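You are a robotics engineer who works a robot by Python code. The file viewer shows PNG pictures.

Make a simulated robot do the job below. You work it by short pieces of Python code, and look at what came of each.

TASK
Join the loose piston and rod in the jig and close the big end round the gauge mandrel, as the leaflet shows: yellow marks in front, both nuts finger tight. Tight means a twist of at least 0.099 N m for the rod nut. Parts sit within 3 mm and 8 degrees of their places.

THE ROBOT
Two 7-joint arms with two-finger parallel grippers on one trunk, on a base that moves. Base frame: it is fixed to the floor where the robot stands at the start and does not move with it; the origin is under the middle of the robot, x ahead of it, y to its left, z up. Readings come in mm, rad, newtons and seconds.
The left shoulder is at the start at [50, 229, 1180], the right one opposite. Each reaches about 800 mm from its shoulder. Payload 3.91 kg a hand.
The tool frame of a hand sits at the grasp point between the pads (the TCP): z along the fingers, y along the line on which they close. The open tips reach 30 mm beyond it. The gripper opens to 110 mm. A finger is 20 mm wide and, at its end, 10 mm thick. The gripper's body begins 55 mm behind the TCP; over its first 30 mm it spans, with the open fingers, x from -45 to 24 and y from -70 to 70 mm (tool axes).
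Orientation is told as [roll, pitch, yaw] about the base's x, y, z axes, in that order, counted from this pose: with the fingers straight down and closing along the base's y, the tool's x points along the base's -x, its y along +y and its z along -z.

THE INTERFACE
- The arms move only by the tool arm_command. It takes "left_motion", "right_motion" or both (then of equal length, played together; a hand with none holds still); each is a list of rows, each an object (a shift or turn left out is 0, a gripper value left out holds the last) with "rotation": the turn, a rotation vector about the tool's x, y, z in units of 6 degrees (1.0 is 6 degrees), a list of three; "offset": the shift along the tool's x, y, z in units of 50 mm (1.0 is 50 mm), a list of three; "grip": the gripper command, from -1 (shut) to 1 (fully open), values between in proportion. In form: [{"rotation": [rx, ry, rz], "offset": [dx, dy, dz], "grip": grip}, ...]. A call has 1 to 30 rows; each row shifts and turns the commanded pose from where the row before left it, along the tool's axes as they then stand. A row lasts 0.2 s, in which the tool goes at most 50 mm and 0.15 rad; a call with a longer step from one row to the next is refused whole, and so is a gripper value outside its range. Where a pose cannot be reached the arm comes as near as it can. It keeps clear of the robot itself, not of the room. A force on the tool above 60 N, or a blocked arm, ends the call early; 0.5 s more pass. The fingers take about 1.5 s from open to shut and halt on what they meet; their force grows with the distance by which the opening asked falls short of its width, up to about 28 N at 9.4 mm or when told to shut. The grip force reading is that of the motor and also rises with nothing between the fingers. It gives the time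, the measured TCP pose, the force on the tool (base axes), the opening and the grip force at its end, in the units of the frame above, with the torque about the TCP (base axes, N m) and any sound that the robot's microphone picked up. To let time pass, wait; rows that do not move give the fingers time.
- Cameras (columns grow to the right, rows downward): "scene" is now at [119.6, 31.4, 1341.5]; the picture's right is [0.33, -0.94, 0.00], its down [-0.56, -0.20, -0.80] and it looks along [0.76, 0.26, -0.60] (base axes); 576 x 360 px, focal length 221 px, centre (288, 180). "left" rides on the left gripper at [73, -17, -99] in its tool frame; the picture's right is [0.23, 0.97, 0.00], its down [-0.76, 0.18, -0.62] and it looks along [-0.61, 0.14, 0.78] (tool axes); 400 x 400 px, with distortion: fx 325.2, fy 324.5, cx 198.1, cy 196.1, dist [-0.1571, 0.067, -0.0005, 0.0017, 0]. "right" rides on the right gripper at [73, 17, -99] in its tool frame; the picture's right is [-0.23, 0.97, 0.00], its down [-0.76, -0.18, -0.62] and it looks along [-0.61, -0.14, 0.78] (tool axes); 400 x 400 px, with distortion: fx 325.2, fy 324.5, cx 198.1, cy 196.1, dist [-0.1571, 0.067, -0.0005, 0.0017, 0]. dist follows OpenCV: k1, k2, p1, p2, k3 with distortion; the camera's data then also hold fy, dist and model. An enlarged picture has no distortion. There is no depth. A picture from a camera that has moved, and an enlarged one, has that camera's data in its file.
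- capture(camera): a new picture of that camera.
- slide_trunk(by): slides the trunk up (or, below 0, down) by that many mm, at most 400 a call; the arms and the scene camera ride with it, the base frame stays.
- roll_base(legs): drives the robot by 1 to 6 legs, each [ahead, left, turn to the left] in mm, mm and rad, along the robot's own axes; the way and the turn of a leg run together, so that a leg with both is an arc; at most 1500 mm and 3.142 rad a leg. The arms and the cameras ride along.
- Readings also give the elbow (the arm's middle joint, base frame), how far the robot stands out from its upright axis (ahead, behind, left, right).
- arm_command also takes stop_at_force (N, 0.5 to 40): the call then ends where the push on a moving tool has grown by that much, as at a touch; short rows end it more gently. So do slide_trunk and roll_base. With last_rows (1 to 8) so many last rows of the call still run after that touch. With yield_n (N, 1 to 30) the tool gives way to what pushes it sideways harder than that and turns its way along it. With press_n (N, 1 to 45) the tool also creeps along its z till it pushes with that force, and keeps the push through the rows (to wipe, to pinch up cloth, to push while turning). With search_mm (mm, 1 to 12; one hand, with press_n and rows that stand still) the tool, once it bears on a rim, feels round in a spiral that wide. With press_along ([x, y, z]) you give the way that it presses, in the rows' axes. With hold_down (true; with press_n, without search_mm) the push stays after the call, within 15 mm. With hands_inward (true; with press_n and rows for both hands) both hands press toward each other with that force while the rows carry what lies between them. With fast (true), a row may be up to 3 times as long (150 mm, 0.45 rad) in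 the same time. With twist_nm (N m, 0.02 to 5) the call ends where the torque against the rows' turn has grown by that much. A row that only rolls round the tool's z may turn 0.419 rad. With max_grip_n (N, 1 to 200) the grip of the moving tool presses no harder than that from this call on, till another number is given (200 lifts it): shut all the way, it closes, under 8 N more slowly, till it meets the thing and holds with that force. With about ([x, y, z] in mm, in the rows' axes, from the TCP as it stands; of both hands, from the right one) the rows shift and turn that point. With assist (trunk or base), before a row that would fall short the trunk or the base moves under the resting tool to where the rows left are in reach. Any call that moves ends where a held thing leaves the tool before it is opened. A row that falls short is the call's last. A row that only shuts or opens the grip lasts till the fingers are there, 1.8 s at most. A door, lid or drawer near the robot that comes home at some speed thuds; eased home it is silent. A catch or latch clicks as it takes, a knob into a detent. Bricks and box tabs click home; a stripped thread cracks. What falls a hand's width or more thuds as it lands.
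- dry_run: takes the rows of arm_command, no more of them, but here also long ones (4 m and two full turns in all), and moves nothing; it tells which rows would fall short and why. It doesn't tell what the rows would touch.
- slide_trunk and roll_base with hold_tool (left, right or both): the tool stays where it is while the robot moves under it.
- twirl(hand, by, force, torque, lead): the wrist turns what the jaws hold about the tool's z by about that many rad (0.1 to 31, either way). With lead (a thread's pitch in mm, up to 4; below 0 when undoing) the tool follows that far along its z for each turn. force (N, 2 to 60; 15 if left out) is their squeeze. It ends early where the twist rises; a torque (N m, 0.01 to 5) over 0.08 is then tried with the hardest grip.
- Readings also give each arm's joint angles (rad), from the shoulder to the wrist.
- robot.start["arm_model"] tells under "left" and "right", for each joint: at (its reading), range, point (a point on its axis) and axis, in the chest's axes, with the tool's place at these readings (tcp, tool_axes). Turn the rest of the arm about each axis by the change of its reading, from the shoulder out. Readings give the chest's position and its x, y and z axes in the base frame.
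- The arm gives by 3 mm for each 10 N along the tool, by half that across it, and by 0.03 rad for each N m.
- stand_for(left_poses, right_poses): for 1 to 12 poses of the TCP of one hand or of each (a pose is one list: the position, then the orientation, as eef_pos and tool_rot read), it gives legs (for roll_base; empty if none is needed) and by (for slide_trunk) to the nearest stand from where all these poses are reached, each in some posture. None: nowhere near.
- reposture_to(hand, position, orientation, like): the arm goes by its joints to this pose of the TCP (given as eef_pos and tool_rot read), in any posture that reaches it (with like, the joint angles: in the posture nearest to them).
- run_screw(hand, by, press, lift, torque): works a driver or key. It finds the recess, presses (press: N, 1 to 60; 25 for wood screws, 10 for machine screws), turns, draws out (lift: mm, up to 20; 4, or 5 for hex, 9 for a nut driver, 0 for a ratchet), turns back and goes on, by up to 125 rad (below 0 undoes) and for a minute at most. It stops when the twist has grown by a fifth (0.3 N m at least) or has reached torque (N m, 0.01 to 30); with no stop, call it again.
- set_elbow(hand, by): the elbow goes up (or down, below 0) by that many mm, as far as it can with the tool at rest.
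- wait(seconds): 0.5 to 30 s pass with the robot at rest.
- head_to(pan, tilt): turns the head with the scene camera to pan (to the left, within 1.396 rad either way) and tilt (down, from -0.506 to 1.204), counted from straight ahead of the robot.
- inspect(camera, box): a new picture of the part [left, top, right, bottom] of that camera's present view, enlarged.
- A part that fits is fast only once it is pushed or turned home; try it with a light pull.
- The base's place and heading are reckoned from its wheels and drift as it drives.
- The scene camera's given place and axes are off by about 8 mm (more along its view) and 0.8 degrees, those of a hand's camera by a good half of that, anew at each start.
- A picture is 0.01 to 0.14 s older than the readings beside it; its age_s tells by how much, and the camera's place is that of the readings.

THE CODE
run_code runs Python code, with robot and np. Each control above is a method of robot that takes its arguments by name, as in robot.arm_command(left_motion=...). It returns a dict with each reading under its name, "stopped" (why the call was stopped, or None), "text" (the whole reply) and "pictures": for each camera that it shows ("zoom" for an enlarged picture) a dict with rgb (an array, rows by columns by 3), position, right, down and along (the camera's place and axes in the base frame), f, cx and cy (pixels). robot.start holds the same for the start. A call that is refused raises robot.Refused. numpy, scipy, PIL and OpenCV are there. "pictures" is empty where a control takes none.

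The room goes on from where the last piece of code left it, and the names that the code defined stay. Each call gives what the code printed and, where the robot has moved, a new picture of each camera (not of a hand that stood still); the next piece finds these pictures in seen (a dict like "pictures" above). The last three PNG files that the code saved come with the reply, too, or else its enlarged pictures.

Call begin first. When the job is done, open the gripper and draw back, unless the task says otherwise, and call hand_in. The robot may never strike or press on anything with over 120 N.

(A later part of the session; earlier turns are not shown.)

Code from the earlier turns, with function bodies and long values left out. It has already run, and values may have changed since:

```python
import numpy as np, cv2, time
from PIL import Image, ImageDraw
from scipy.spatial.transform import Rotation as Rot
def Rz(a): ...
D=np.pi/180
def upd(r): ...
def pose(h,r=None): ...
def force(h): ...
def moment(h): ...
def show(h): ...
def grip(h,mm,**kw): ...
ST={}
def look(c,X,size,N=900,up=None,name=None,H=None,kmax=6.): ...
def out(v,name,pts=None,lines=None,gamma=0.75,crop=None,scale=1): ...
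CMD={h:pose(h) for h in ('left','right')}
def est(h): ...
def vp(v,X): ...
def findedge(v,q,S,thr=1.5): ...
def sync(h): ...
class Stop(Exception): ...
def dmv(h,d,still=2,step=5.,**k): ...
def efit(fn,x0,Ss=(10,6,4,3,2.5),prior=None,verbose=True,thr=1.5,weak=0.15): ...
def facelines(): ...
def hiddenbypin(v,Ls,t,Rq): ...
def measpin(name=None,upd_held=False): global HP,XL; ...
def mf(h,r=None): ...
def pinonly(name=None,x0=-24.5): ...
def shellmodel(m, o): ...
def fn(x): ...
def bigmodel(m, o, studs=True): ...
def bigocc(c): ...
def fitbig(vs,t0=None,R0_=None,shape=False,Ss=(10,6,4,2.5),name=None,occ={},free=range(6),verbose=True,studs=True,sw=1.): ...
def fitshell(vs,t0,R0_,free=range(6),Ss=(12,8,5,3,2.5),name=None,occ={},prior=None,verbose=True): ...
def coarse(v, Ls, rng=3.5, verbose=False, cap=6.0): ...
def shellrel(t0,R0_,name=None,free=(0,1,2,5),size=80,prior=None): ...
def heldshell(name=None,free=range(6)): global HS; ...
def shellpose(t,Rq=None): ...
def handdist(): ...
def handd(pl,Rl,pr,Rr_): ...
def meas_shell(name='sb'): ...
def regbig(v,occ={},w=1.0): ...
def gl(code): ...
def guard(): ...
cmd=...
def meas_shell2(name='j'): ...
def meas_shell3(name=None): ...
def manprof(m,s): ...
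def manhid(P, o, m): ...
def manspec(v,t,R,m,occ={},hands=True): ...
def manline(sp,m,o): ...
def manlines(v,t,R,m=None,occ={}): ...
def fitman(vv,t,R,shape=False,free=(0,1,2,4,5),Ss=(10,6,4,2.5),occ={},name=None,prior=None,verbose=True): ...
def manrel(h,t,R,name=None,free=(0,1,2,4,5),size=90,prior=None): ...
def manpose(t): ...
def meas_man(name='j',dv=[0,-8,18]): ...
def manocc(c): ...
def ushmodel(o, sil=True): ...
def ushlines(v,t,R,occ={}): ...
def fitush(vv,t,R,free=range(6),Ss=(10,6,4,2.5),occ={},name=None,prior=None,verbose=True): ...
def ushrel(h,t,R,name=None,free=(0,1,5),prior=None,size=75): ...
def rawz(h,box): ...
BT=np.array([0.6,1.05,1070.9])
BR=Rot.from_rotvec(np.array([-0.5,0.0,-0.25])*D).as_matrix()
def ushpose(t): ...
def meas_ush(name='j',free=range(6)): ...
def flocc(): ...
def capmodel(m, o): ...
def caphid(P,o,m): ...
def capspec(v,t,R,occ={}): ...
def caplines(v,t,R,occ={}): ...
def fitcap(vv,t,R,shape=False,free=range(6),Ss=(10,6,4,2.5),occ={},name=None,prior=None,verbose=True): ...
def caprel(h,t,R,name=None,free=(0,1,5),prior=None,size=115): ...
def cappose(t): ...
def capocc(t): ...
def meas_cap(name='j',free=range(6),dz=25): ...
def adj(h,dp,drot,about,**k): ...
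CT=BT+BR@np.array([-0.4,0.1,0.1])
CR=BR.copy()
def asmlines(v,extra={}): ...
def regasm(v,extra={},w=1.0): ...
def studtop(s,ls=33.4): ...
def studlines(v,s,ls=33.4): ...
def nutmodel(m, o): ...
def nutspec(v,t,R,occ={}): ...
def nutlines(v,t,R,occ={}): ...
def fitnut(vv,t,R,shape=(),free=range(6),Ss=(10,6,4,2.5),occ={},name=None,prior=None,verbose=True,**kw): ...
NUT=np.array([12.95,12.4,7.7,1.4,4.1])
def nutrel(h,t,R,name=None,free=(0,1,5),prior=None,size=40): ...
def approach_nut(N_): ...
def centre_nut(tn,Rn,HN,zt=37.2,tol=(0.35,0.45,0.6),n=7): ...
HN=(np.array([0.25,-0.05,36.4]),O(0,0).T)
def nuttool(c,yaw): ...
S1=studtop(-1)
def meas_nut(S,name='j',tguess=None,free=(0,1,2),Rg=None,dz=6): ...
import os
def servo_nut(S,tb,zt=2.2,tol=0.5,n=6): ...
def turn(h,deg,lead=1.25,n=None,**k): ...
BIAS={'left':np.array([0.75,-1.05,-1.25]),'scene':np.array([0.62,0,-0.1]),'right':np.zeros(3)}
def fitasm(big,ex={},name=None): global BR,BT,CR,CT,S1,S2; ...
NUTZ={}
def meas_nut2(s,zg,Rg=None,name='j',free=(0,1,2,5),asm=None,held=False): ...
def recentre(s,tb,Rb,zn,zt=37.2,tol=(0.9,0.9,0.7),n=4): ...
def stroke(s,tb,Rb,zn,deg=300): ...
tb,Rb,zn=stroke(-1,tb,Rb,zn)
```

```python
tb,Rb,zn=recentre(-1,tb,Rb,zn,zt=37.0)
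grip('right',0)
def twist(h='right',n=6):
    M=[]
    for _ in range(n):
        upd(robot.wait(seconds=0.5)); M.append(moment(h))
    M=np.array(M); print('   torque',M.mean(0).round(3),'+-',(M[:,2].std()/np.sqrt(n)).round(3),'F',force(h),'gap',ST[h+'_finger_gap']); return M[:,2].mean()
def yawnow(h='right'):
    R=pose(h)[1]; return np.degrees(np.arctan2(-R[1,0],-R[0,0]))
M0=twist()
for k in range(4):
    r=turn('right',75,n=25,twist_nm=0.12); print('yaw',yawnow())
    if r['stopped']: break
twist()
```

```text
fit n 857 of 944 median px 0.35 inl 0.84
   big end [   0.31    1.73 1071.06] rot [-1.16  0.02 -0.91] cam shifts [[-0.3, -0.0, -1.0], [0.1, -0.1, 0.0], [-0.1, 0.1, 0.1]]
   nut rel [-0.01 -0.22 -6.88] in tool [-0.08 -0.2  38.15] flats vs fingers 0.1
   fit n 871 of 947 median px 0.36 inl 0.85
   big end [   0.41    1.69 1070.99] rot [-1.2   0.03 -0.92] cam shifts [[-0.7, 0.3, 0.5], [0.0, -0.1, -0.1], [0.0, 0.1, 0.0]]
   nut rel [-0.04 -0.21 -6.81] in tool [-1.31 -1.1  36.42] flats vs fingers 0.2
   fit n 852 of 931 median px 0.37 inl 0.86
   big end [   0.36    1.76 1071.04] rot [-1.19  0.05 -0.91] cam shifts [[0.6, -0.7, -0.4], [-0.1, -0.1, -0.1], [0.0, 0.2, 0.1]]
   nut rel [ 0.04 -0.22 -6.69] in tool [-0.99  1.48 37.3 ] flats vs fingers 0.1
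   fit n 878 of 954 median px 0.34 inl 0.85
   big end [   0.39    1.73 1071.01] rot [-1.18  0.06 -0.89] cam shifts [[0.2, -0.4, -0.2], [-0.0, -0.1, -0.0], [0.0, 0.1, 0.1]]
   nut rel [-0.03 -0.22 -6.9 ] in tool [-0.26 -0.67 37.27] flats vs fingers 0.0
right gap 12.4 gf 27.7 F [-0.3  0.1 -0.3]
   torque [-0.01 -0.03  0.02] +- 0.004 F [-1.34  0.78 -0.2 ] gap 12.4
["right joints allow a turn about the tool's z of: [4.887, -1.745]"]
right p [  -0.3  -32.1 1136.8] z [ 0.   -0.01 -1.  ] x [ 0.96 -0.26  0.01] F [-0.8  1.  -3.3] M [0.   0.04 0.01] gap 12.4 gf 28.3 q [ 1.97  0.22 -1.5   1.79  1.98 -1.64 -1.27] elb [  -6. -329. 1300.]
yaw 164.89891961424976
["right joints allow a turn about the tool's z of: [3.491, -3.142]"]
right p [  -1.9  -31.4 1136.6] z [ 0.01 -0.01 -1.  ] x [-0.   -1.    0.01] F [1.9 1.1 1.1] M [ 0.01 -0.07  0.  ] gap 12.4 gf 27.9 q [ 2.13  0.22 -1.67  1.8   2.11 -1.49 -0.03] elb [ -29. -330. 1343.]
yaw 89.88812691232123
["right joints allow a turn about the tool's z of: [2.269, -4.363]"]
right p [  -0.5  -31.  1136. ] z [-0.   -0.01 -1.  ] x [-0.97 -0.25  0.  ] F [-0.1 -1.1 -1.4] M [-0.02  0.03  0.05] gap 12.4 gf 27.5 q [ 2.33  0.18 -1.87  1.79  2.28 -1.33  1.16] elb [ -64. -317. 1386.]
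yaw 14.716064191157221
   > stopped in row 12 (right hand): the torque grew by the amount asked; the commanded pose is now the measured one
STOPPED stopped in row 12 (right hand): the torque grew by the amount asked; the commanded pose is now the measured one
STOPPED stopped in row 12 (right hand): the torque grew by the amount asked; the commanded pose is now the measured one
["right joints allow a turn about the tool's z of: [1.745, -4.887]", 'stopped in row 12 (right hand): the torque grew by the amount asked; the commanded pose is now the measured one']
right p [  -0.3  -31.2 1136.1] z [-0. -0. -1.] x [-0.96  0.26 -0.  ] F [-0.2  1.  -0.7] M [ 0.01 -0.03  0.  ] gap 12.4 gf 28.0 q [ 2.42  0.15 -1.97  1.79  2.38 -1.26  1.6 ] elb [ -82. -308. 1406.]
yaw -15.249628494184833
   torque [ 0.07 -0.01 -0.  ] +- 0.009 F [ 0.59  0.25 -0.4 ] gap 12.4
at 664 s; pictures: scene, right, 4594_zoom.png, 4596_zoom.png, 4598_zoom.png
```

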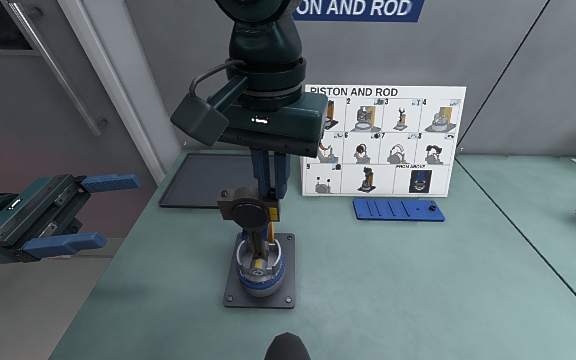

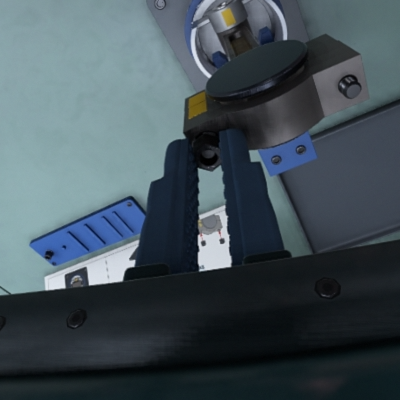

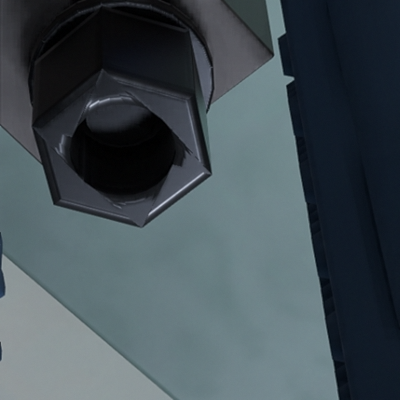

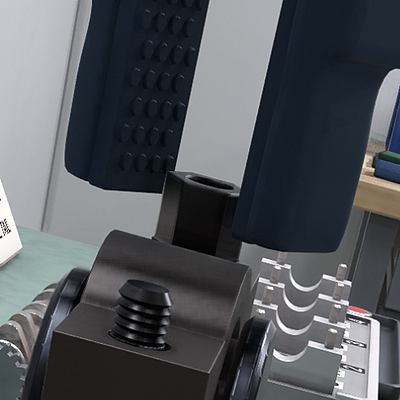

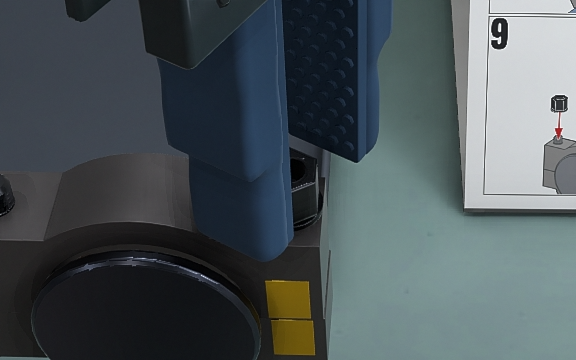

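```python
def turnq(h,deg,n=2):
    rows=[{'rotation':[0,0,deg/n/6]} for _ in range(n)]+[{'offset':[0,0,0]}]*2
    p0,Ra=CMD[h]; r=cmd(h,rows)
    if r['stopped']: print('STOPPED',r['stopped']); sync(h); raise Stop('x')
    CMD[h]=(p0,Ra@Rz(deg*D))
    o=[l for l in r['text'].split('\n') if not l.startswith(('left_','right_','time_s','trunk','robot x','stands','chest','head','left j','right j'))]
    if o: print(o)
def tighten(target=0.17,step=2,nmax=14):
    for k in range(nmax):
        turnq('right',step); print('yaw',round(yawnow(),1),end='')
        m=twist(n=4)
        if m>target: break
    return m
m=tighten()
out(look('right',studtop(-1)+[0,0,0],40,N=600),'oR')
```

```text
yaw -17.0   torque [-0.05  0.03  0.03] +- 0.012 F [0.4  0.31 4.4 ] gap 12.4
yaw -18.6   torque [-0.01  0.03  0.04] +- 0.007 F [ 0.22 -1.1   3.8 ] gap 12.5
yaw -20.8   torque [-0.04  0.02  0.05] +- 0.012 F [-0.25 -0.14  2.4 ] gap 12.5
yaw -22.7   torque [-0.09  0.05  0.08] +- 0.007 F [-1.31 -3.27  3.7 ] gap 12.5
yaw -24.6   torque [-0.07  0.01  0.08] +- 0.006 F [ 1.66 -2.63  3.4 ] gap 12.5
yaw -26.4   torque [-0.03  0.04  0.07] +- 0.007 F [-0.34 -1.25  3.1 ] gap 12.5
yaw -28.8   torque [-0.02 -0.01  0.06] +- 0.013 F [ 0.53 -0.35  1.8 ] gap 12.5
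yaw -30.5   torque [-0.06  0.03  0.08] +- 0.007 F [-1.13 -1.87  5.1 ] gap 12.5
yaw -32.7   torque [-0.02  0.04  0.07] +- 0.008 F [ 0.22 -1.1   5.2 ] gap 12.6
yaw -34.6   torque [-0.01  0.04  0.08] +- 0.006 F [-0.23 -0.46  5.1 ] gap 12.5
yaw -36.5   torque [-0.01  0.04  0.1 ] +- 0.01 F [-0.36 -0.94  4.5 ] gap 12.5
yaw -38.6   torque [ 0.01 -0.01  0.09] +- 0.006 F [-0.4  -0.31  2.8 ] gap 12.5
yaw -40.6   torque [0.   0.01 0.09] +- 0.008 F [ 0.13 -0.66  2.9 ] gap 12.6
yaw -42.8   torque [0.01 0.02 0.09] +- 0.009 F [ 0.06 -0.54  5.2 ] gap 12.6
at 705 s; pictures: scene, right, oR.png
```

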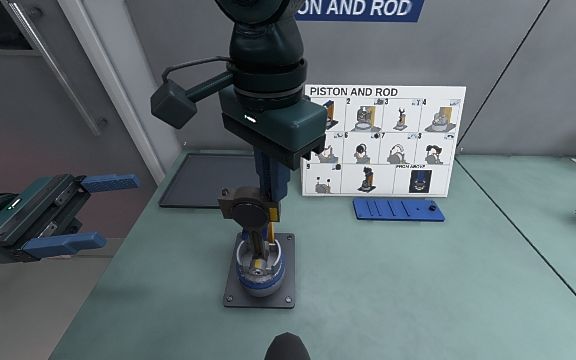

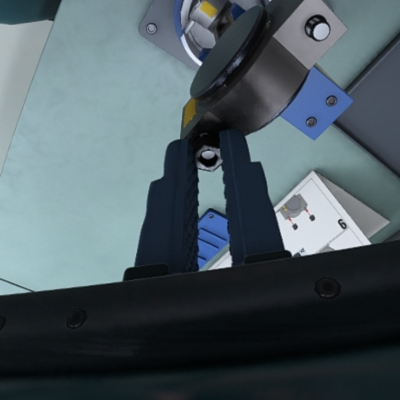

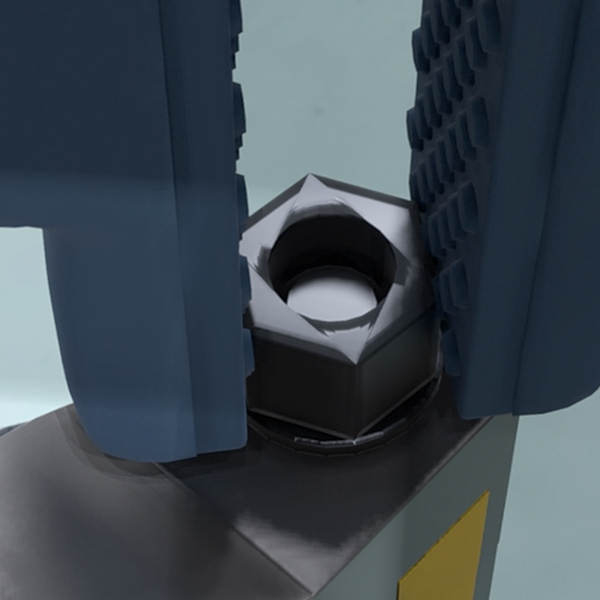

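```python
tb,Rb,zn=meas_nut2(-1,-7.5,None,asm='asm')
show('right'); print(ST["right joints allow a turn about the tool's z of"])
```

```text
fit n 693 of 909 median px 0.37 inl 0.83
   big end [  -0.11    0.7  1071.11] rot [-0.78 -0.1  -3.78] cam shifts [[-0.6, -0.2, 0.0], [0.9, -0.1, -0.0], [-0.8, 0.1, 0.0]]
   nut rel [-0.09 -0.06 -7.32] in tool [ 0.43 -0.66 36.84] flats vs fingers -3.5
right p [  -1.9  -32.5 1134.9] z [ 0. -0. -1.] x [-0.73  0.68 -0.01] F [ 0.1 -0.5  5.2] M [0.03 0.   0.07] gap 12.6 gf 27.8 q [ 2.49  0.12 -2.04  1.8   2.46 -1.2   2.03] elb [ -96. -301. 1419.]
[1.222, -5.411]
at 705 s; pictures: asm.png, j.png
```

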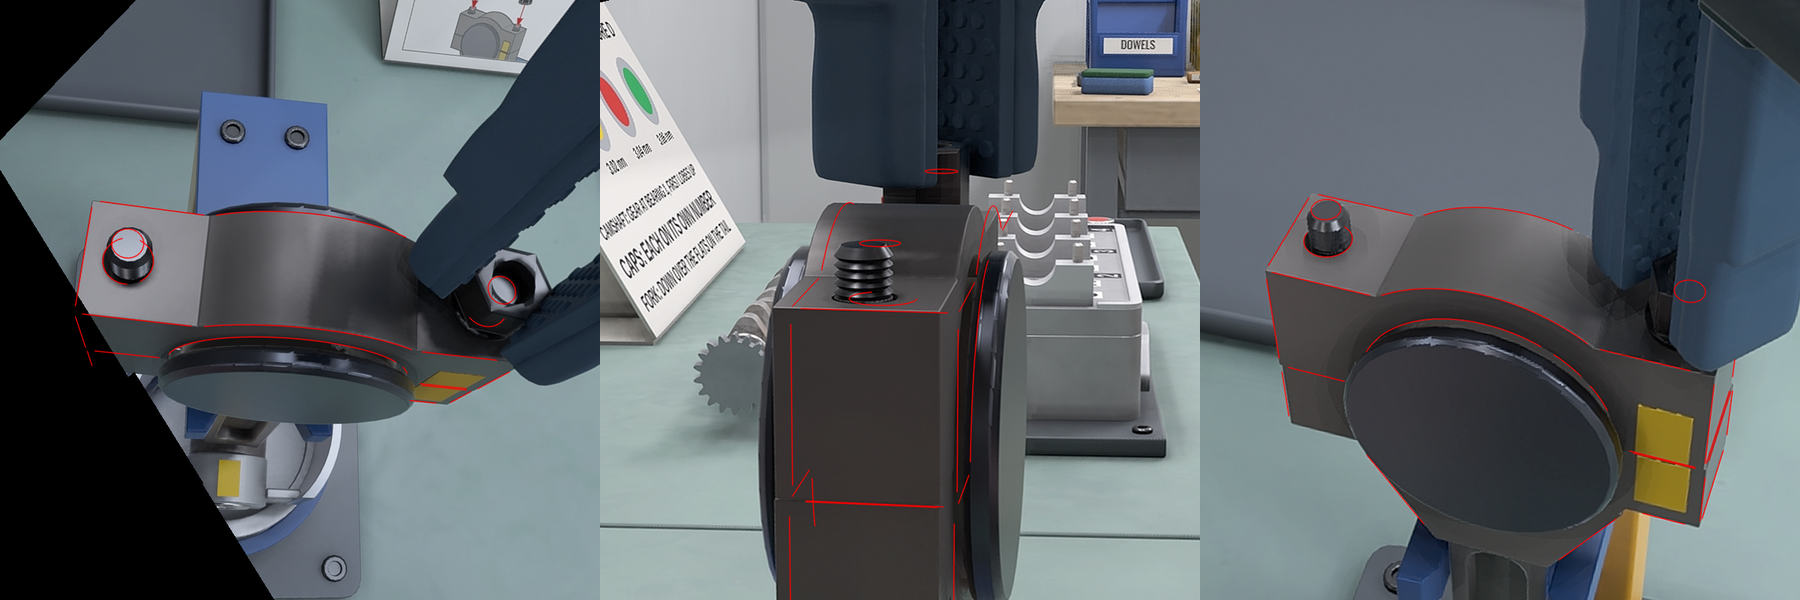

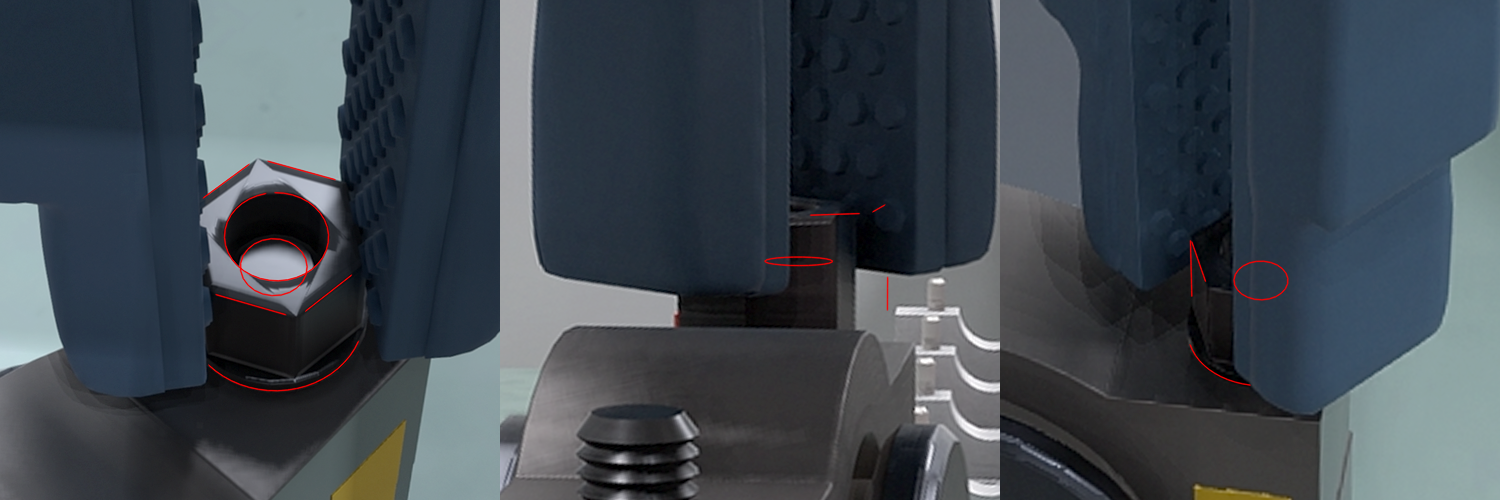

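```python
def asmscore(big,ex):
    sc=0;n=0
    for v in big:
        for L in asmlines(v,ex):
            q=vp(v,L); f,nn,ok=findedge(v,q,2.5,2.5); sc+=np.sum(ok&(np.linalg.norm(f-q,axis=1)<1)); n+=len(L)
    return sc/n
def asm_search(cands,ex,name='asm'):
    global BT,BR,CT,CR,S1,S2
    big=[look('right',BT+[0,0,15],120,N=800),look('left',BT+[0,0,20],90,N=800),look('scene',BT+[0,0,20],110,N=800)]
    P0=[v['position'].copy() for v in big]; st=(BT.copy(),BR.copy(),CT.copy(),CR.copy()); best=None
    for d,yw in cands:
        dR=Rz(yw*D); BT=st[0]+d; BR=dR@st[1]; CT=BT+dR@(st[2]-st[0]); CR=dR@st[3]
        for v,p0_ in zip(big,P0): v['position']=p0_.copy()
        fitasm(big,ex); sc=asmscore(big,ex); print('   score',round(sc,3))
        if best is None or sc>best[0]: best=(sc,BT.copy(),BR.copy(),CT.copy(),CR.copy(),[v['position'].copy() for v in big])
    _,BT,BR,CT,CR,PP=best; S1=studtop(-1); S2=studtop(1)
    for v,p_ in zip(big,PP): v['position']=p_
    ims=[]
    for v in big: out(v,'_t',lines=asmlines(v,ex)+studlines(v,1)[:1]+studlines(v,-1)[:1]); ims.append(np.array(Image.open('_t.png').resize((600,600),Image.LANCZOS)))
    os.remove('_t.png'); Image.fromarray(np.hstack(ims)).save(name+'.png'); return big
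c=studtop(-1); ex={'nut':('cyl',c[0],c[1],7,c[2]-7.4,c[2]+5)}
big=asm_search([(np.array([2.2,0,0]),0),(np.array([1.7,0,0]),0.3),(np.array([2.6,0,0]),-0.3)],ex)
vS=look('scene',[0,0,965],190,N=900,name='oS'); vL=look('left',[0,0,965],190,N=900,name='oL')
```

```text
fit n 772 of 889 median px 0.36 inl 0.87
   big end [   1.04    0.72 1071.05] rot [-0.64 -0.02 -3.76] cam shifts [[0.6, -0.2, -0.1], [-0.4, -0.1, -0.0], [0.3, 0.1, 0.0]]
   score 0.728
   fit n 772 of 889 median px 0.36 inl 0.86
   big end [   1.04    0.72 1071.05] rot [-0.64 -0.01 -3.76] cam shifts [[0.6, -0.2, -0.1], [-0.4, -0.1, -0.0], [0.3, 0.1, 0.0]]
   score 0.728
   fit n 773 of 889 median px 0.36 inl 0.87
   big end [   1.03    0.72 1071.05] rot [-0.64 -0.01 -3.77] cam shifts [[0.6, -0.2, -0.1], [-0.4, -0.1, -0.0], [0.3, 0.1, 0.0]]
   score 0.723
at 705 s; pictures: asm.png, oS.png, oL.png
```

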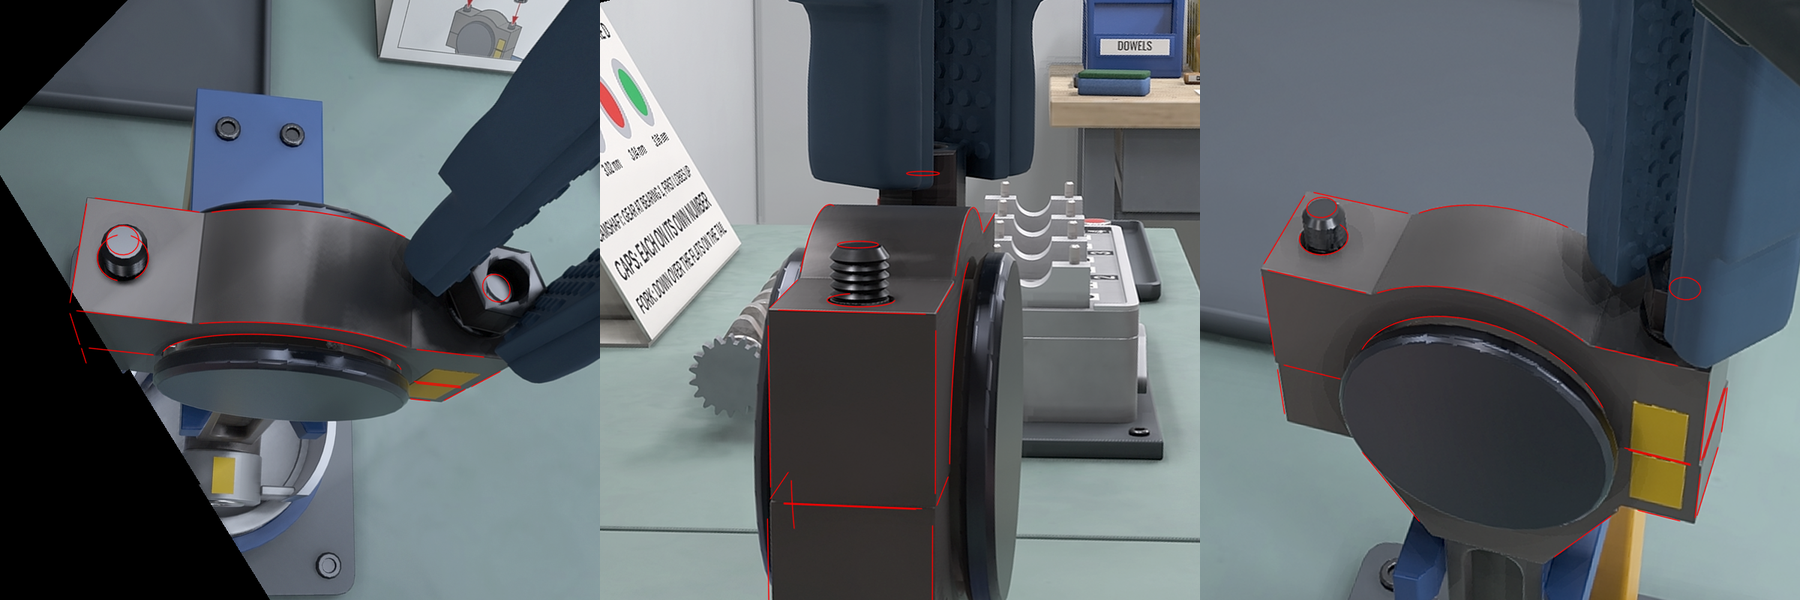

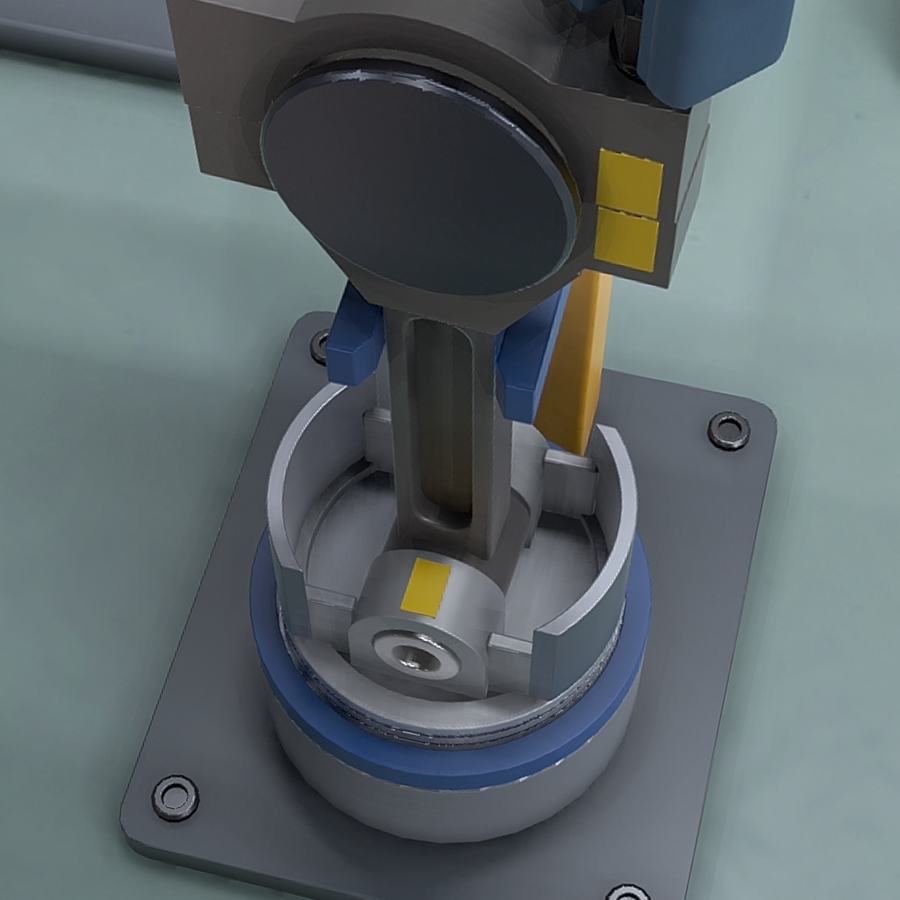

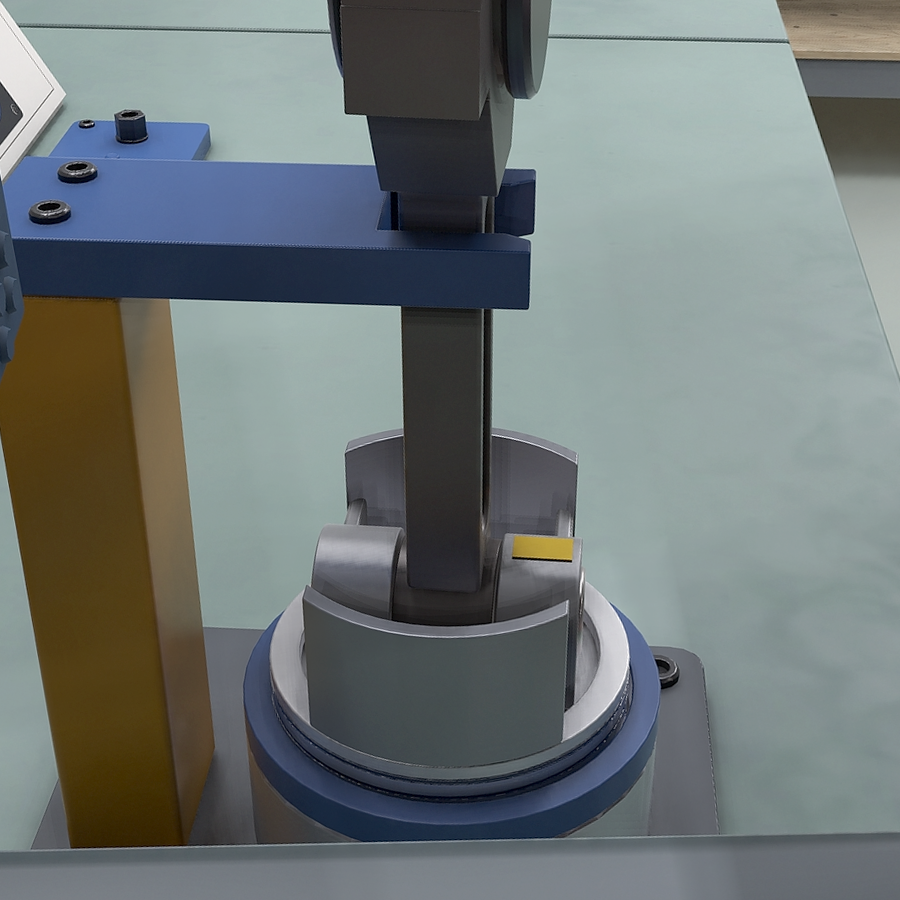

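```python
def twist(h='right',n=6):
    M=[]
    for _ in range(n):
        upd(robot.wait(seconds=0.5)); M.append(moment(h))
    M=np.array(M); print('   Mz %.3f +- %.3f'%(M[:,2].mean(),M[:,2].std()/np.sqrt(n)),M[:,2].round(2).tolist(),'F',force(h).round(1),'gap',ST[h+'_finger_gap']); return M[:,2].mean()
m=tighten(target=0.16,step=3,nmax=12)
tb,Rb,zn=meas_nut2(-1,-7.5,None,asm='asm'); show('right')
```

```text
yaw -45.6   Mz 0.090 +- 0.013 [0.1, 0.12, 0.05, 0.09] F [-0.8 -0.2  3.3] gap 12.6
yaw -48.5   Mz 0.112 +- 0.007 [0.13, 0.12, 0.11, 0.09] F [-0.4 -2.2  2.6] gap 12.3
yaw -51.6   Mz 0.122 +- 0.006 [0.13, 0.14, 0.11, 0.11] F [-0.7 -2.2  2.8] gap 12.5
yaw -54.7   Mz 0.098 +- 0.013 [0.14, 0.07, 0.1, 0.08] F [ 0.5 -0.4  2.8] gap 12.5
yaw -57.8   Mz 0.105 +- 0.006 [0.12, 0.09, 0.11, 0.1] F [-1.1 -0.4  2.3] gap 12.6
yaw -60.5   Mz 0.107 +- 0.007 [0.13, 0.1, 0.09, 0.11] F [-1.  -1.5  2.6] gap 13.0
yaw -63.6   Mz 0.080 +- 0.008 [0.07, 0.09, 0.06, 0.1] F [-0.3  0.5  2.2] gap 13.3
yaw -66.6   Mz 0.073 +- 0.004 [0.08, 0.06, 0.08, 0.07] F [-1.7 -0.1  2.3] gap 13.2
yaw -69.8   Mz 0.093 +- 0.004 [0.1, 0.09, 0.1, 0.08] F [-2.2 -2.6  2.8] gap 13.3
yaw -72.8   Mz 0.077 +- 0.005 [0.09, 0.06, 0.08, 0.08] F [-0.6 -2.   2.6] gap 13.8
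yaw -75.9   Mz 0.077 +- 0.011 [0.1, 0.08, 0.04, 0.09] F [-0.2 -0.3  2.7] gap 13.6
yaw -79.0   Mz 0.083 +- 0.008 [0.11, 0.07, 0.08, 0.07] F [-0.3  0.6  2.9] gap 13.6
   fit n 560 of 804 median px 0.34 inl 0.82
   big end [   0.92    0.69 1071.23] rot [-0.72  0.01 -4.47] cam shifts [[0.0, 0.2, -0.3], [0.4, -0.1, -0.1], [-0.4, 0.1, 0.1]]
   nut rel [ 0.32 -0.07 -7.55] in tool [-0.49  0.15 36.08] flats vs fingers -9.6
right p [  -1.7  -31.5 1134.1] z [-0.   -0.01 -1.  ] x [-0.19  0.98 -0.01] F [-0.3  0.6  2.9] M [ 0.04 -0.    0.07] gap 13.6 gf 27.4 q [ 2.53  0.09 -2.09  1.8   2.51 -1.18  2.62] elb [-106. -291. 1429.]
at 740 s; pictures: scene, right, asm.png, j.png
```

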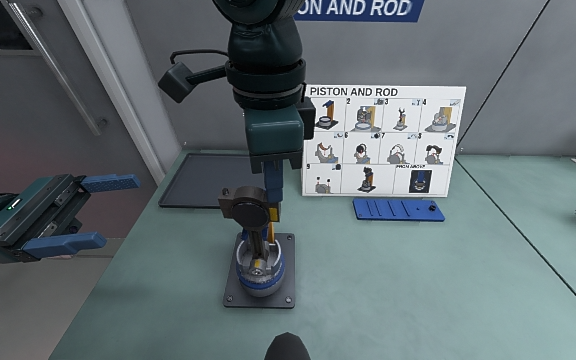

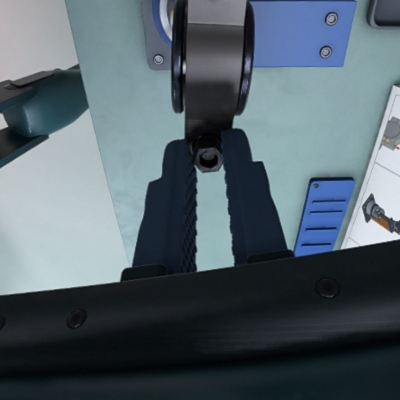

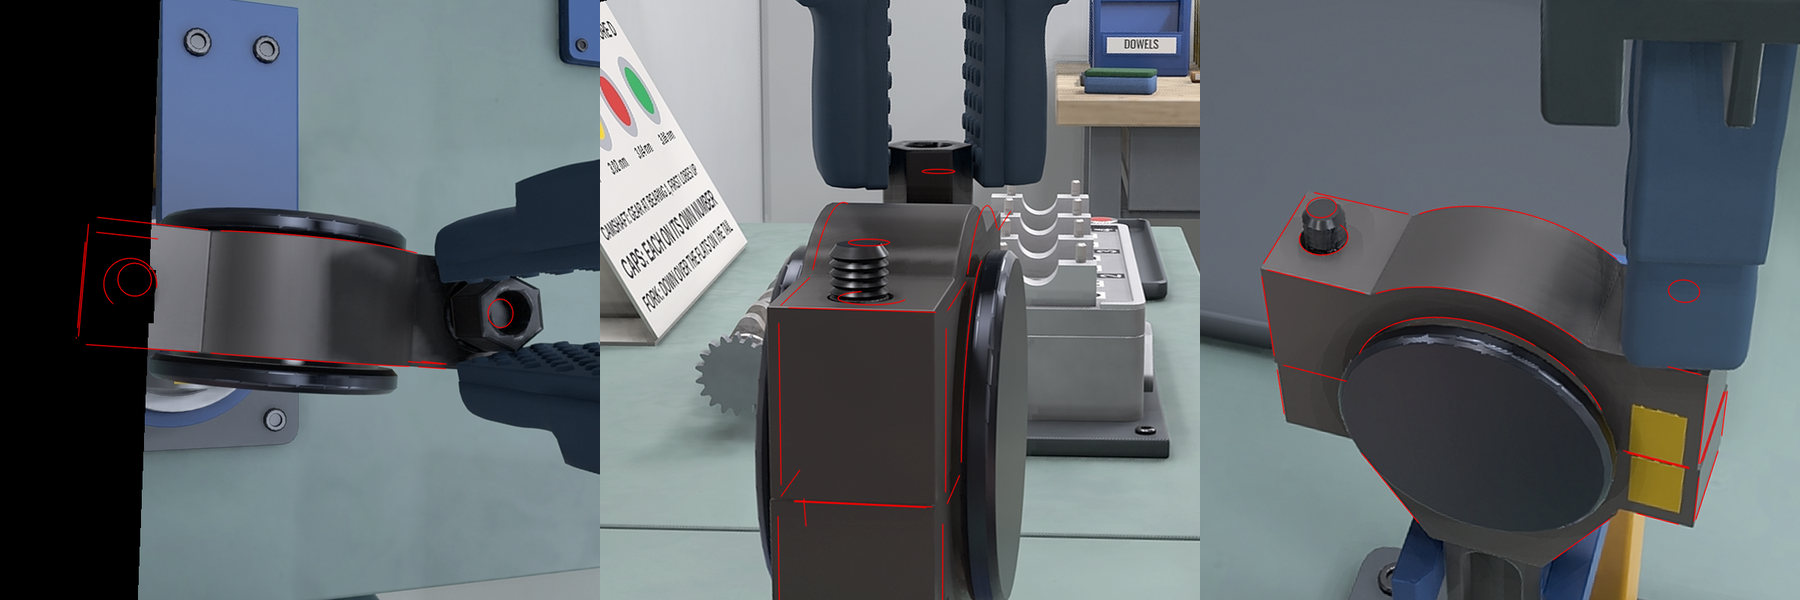

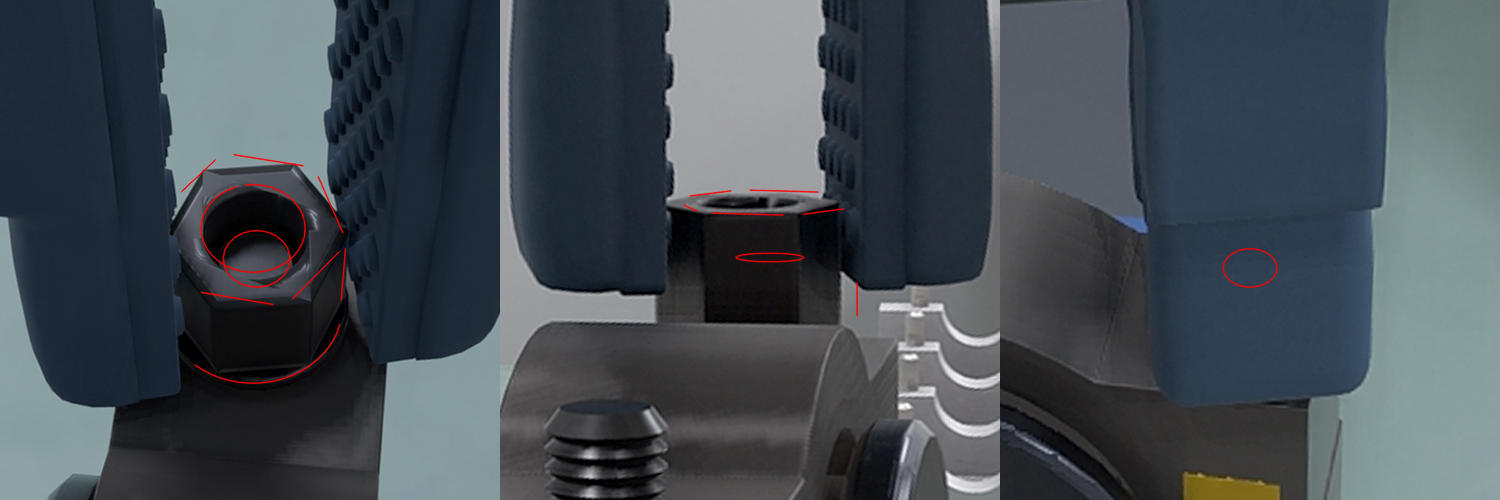

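```python
dmv('right',[0,0,1.0],step=1)
grip('right',25)
dmv('right',[0,0,2.0],step=1)
y0=yawnow(); print(y0)
r=turn('right',-(110-y0),lead=0,n=12,stop_at_force=4)
c=studtop(-1); ex={'nut':('cyl',c[0],c[1],7,c[2]-7.4,c[2]+5)}
big=asm_search([(np.array([0.6,0,0]),0),(np.array([1.2,0,0]),0.3),(np.array([0,0,0]),1.0)],ex)
def nutyaw(s,zn=-7.45,name='ny'):
    # the flats' angle (corner direction, world yaw, modulo 60) from the right camera
    S=studtop(s)+BR@np.array([0,0,zn]); v=look('right',S+[0,0,8],30,N=600); best=None
    for a in range(0,60,5):
        R=BR@Rz(a*D); d=coarse(v,nutlines(v,S,R),rng=1.5); t,R,_=fitnut([v],S+d,R,free=(0,1,5),Ss=(8,5,3,2.5),verbose=False); sc=0;n=0
        for L in nutlines(v,t,R):
            q=vp(v,L); f,nn,ok=findedge(v,q,3,2.0); sc+=np.sum(ok&(np.linalg.norm(f-q,axis=1)<1.5)); n+=len(L)
        if best is None or sc/n>best[0]: best=(sc/n,t,R)
    sc,t,R=best; out(v,name,lines=nutlines(v,t,R)); Q=BR.T@R; Rt=est('right')[1].T@R
    print('   nut corners at %.1f to the rod; flats vs fingers %.1f; score %.2f'%(np.degrees(np.arctan2(Q[1,0],Q[0,0]))%60,(np.degrees(np.arctan2(Rt[1,0],Rt[0,0]))+30)%60-30,sc)); return R
Rb=nutyaw(-1); print(yawnow())
```

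```text
right gap 24.7 gf 0.0 F [ 0.3  0.6 -0.2]
-78.96253531273237
["right joints allow a turn about the tool's z of: [3.84, -2.793]"]
right p [  -1.7  -31.6 1138.3] z [-0. -0. -1.] x [ 0.34 -0.94  0.  ] F [-0.8 -0.6 -1. ] M [0.03 0.02 0.02] gap 24.7 gf 0.0 q [ 2.01  0.23 -1.55  1.79  2.02 -1.6  -0.34] elb [ -16. -331. 1313.]
   fit n 705 of 775 median px 0.29 inl 0.9
   big end [   0.83    0.69 1071.36] rot [-0.59 -0.1  -4.29] cam shifts [[0.7, 0.3, -0.2], [-0.2, -0.1, -0.2], [0.2, 0.1, 0.2]]
   score 0.794
   fit n 695 of 772 median px 0.31 inl 0.84
   big end [   0.83    0.66 1071.39] rot [-0.6  -0.1  -4.31] cam shifts [[0.5, 0.5, -0.7], [-0.2, -0.1, -0.1], [0.2, 0.0, 0.2]]
   score 0.775
   fit n 706 of 775 median px 0.29 inl 0.9
   big end [   0.83    0.69 1071.36] rot [-0.59 -0.1  -4.29] cam shifts [[0.7, 0.3, -0.2], [-0.2, -0.1, -0.2], [0.2, 0.1, 0.2]]
   score 0.794
   nut corners at 10.6 to the rod; flats vs fingers -16.2; score 0.66
110.11353708043929
at 745 s; pictures: scene, right, asm.png, ny.png
```

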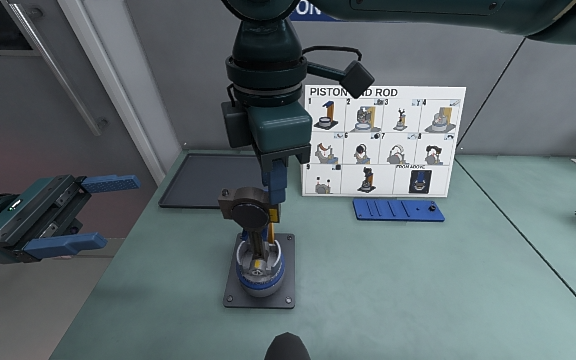

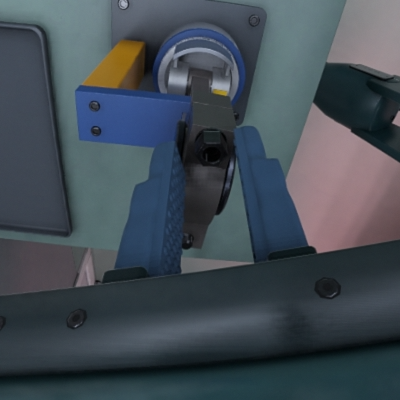

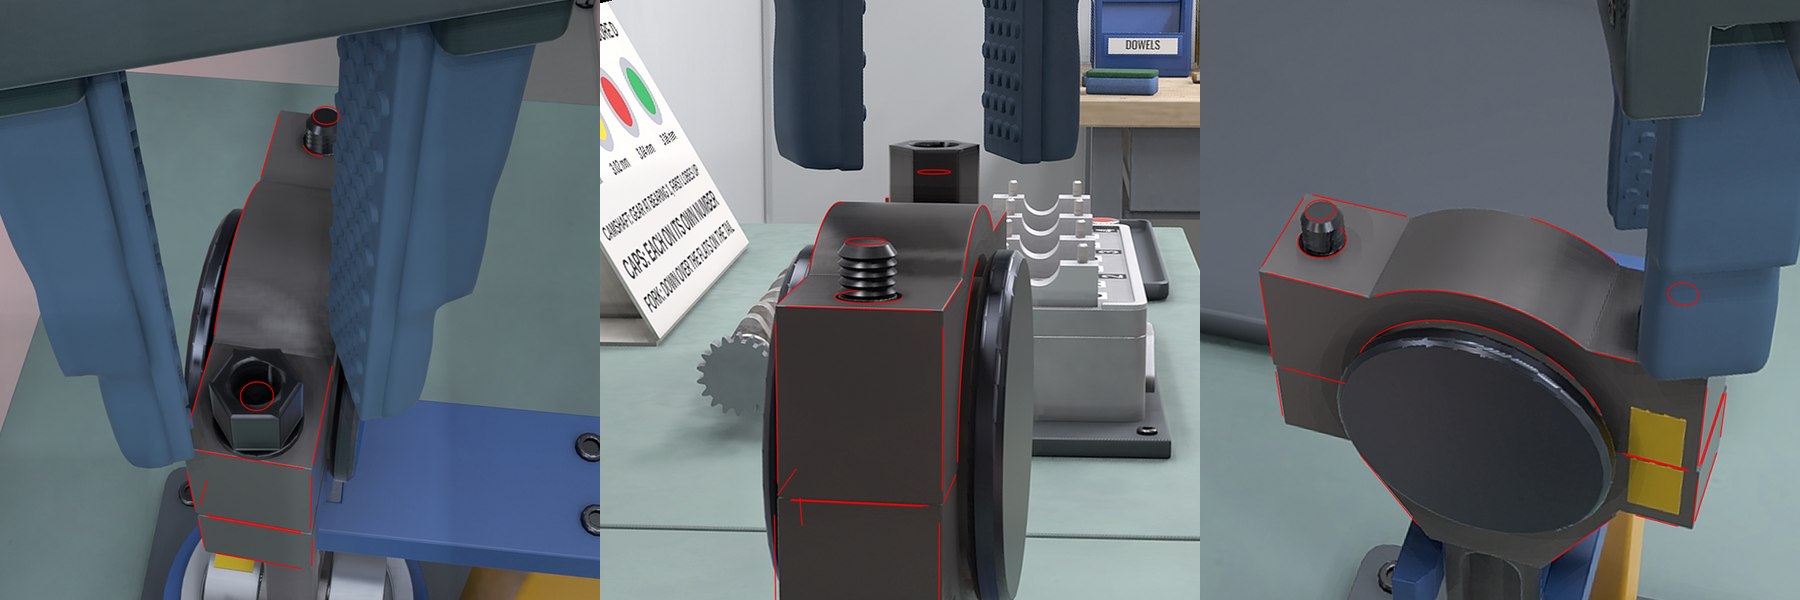

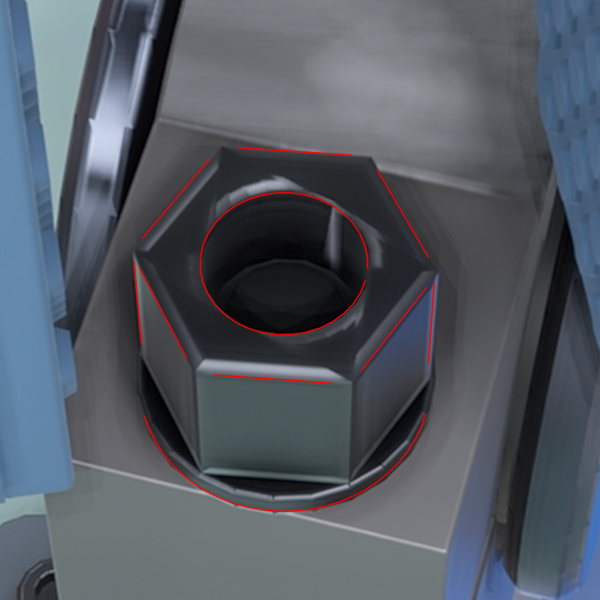

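```python
grip('right',21)
turn('right',-16.2,lead=0,n=3)
tb,Rb,zn=meas_nut2(-1,-7.45,Rb,name=None)
tb,Rb,zn=recentre(-1,tb,Rb,zn,zt=35.4,tol=(1.0,1.0,0.8))
grip('right',0,max_grip_n=200)
M0=twist(n=6); y0=yawnow()
r=turn('right',36,lead=0,n=12,twist_nm=0.18); print('turned',y0-yawnow())
twist(n=3)
Rb=nutyaw(-1)
```

```text
right gap 20.9 gf 0.1 F [-0.1 -0.1  0.6]
["right joints allow a turn about the tool's z of: [4.189, -2.443]"]
right p [  -0.8  -30.7 1137.6] z [ 0. -0. -1.] x [ 0.59 -0.81  0.  ] F [-0.6 -0.7  0.2] M [-0.01 -0.02  0.  ] gap 20.9 gf 0.0 q [ 1.97  0.22 -1.51  1.79  1.99 -1.63 -0.6 ] elb [ -11. -329. 1302.]
   fit n 709 of 772 median px 0.31 inl 0.88
   big end [   1.01    0.75 1071.37] rot [-0.51 -0.04 -4.21] cam shifts [[0.1, 0.2, -0.4], [-0.4, -0.2, -0.1], [0.4, 0.1, 0.2]]
   nut rel [-0.03 -0.17 -7.59] in tool [ 0.41  1.61 39.07] flats vs fingers 0.1
   fit n 701 of 764 median px 0.31 inl 0.87
   big end [   0.84    0.74 1071.41] rot [-0.53 -0.09 -4.24] cam shifts [[0.1, 0.1, -0.5], [-0.3, -0.2, -0.1], [0.3, 0.2, 0.2]]
   nut rel [ 0.09 -0.36 -7.3 ] in tool [-0.07 -0.24 36.52] flats vs fingers -1.3
   fit n 702 of 762 median px 0.32 inl 0.88
   big end [   0.9     0.76 1071.35] rot [-0.54 -0.05 -4.25] cam shifts [[-0.7, 0.1, 0.3], [-0.3, -0.1, -0.2], [0.3, 0.1, 0.1]]
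   nut rel [ 0.01 -0.2  -7.56] in tool [-0.49  0.45 34.8 ] flats vs fingers -0.4
right gap 12.2 gf 27.5 F [-0.9  0.8  0.1]
   Mz 0.007 +- 0.005 [0.0, 0.03, 0.01, 0.0, 0.01, -0.01] F [-0.4 -1.   0. ] gap 12.2
   > stopped in row 3 (right hand): the torque grew by the amount asked; the commanded pose is now the measured one
STOPPED stopped in row 3 (right hand): the torque grew by the amount asked; the commanded pose is now the measured one
STOPPED stopped in row 3 (right hand): the torque grew by the amount asked; the commanded pose is now the measured one
["right joints allow a turn about the tool's z of: [4.189, -2.443]", 'stopped in row 3 (right hand): the torque grew by the amount asked; the commanded pose is now the measured one']
right p [  -1.2  -31.1 1132.6] z [ 0. -0. -1.] x [ 0.56 -0.83  0.  ] F [0.4 0.2 1. ] M [0.03 0.03 0.04] gap 12.3 gf 28.3 q [ 1.98  0.23 -1.52  1.81  1.99 -1.61 -0.56] elb [  -9. -332. 1306.]
turned 2.1772396214971366
   Mz 0.020 +- 0.009 [0.02, 0.0, 0.04] F [-0.   0.2 -0.2] gap 12.3
   nut corners at 11.7 to the rod; flats vs fingers -3.4; score 0.79
at 755 s; pictures: scene, right, ny.png
```

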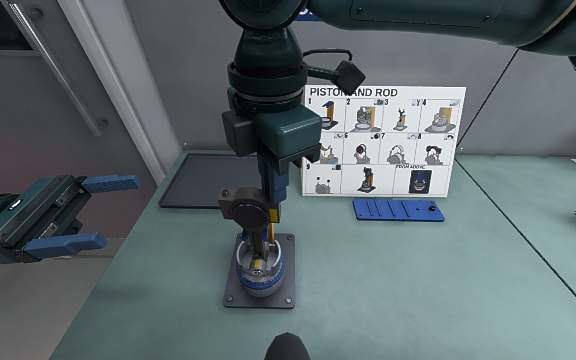

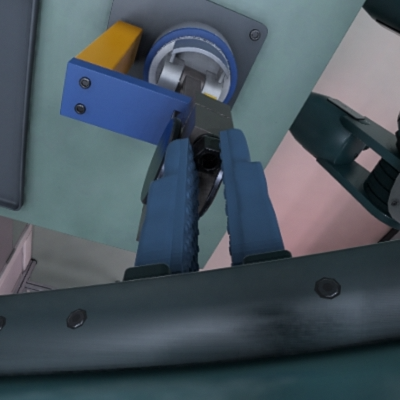

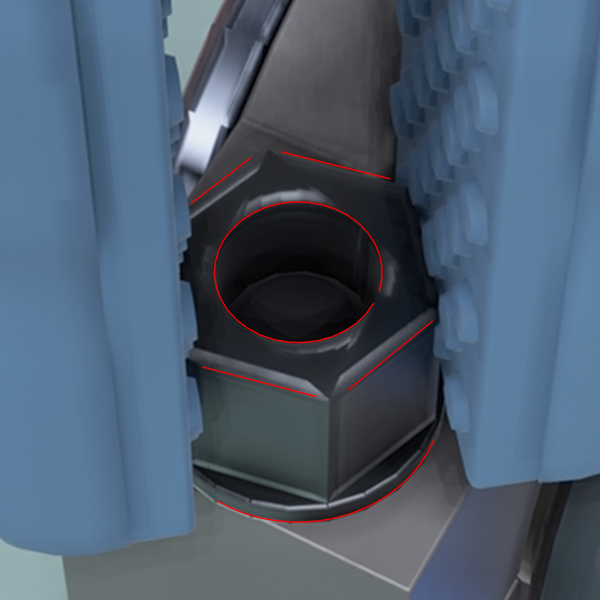

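```python
y0=yawnow()
r=cmd('right',[{'rotation':[0,0,4/6]}]*2); CMD['right']=(CMD['right'][0],CMD['right'][1]@Rz(8*D))
print(r['stopped'],r['time_s'],'M',moment('right'),'turned',y0-yawnow(),'gap',ST['right_finger_gap'])
print([l for l in r['text'].split('\n') if not l.startswith(('left_','right_','time_s','trunk','robot x','stands','chest','head','left j','right j'))])
twist(n=5)
Rb=nutyaw(-1)
tb,Rb,zn=meas_nut2(-1,-7.45,Rb,name=None,asm='asm')
```

```text
None 755.7 M [ 0.02 -0.01  0.25] turned 7.734930234266102 gap 13.1
[]
   Mz 0.078 +- 0.009 [0.1, 0.06, 0.1, 0.05, 0.08] F [-0.2  0.1 -0.7] gap 13.1
   nut corners at 9.0 to the rod; flats vs fingers -8.8; score 0.70
   fit n 658 of 721 median px 0.31 inl 0.88
   big end [   0.83    0.68 1071.34] rot [-0.49 -0.09 -4.4 ] cam shifts [[-0.2, 0.4, 0.2], [-0.3, -0.1, -0.2], [0.3, 0.1, 0.2]]
   nut rel [ 0.05 -0.43 -7.28] in tool [ 0.15  0.06 34.4 ] flats vs fingers -7.7
at 758 s; pictures: scene, right, ny.png, asm.png
```

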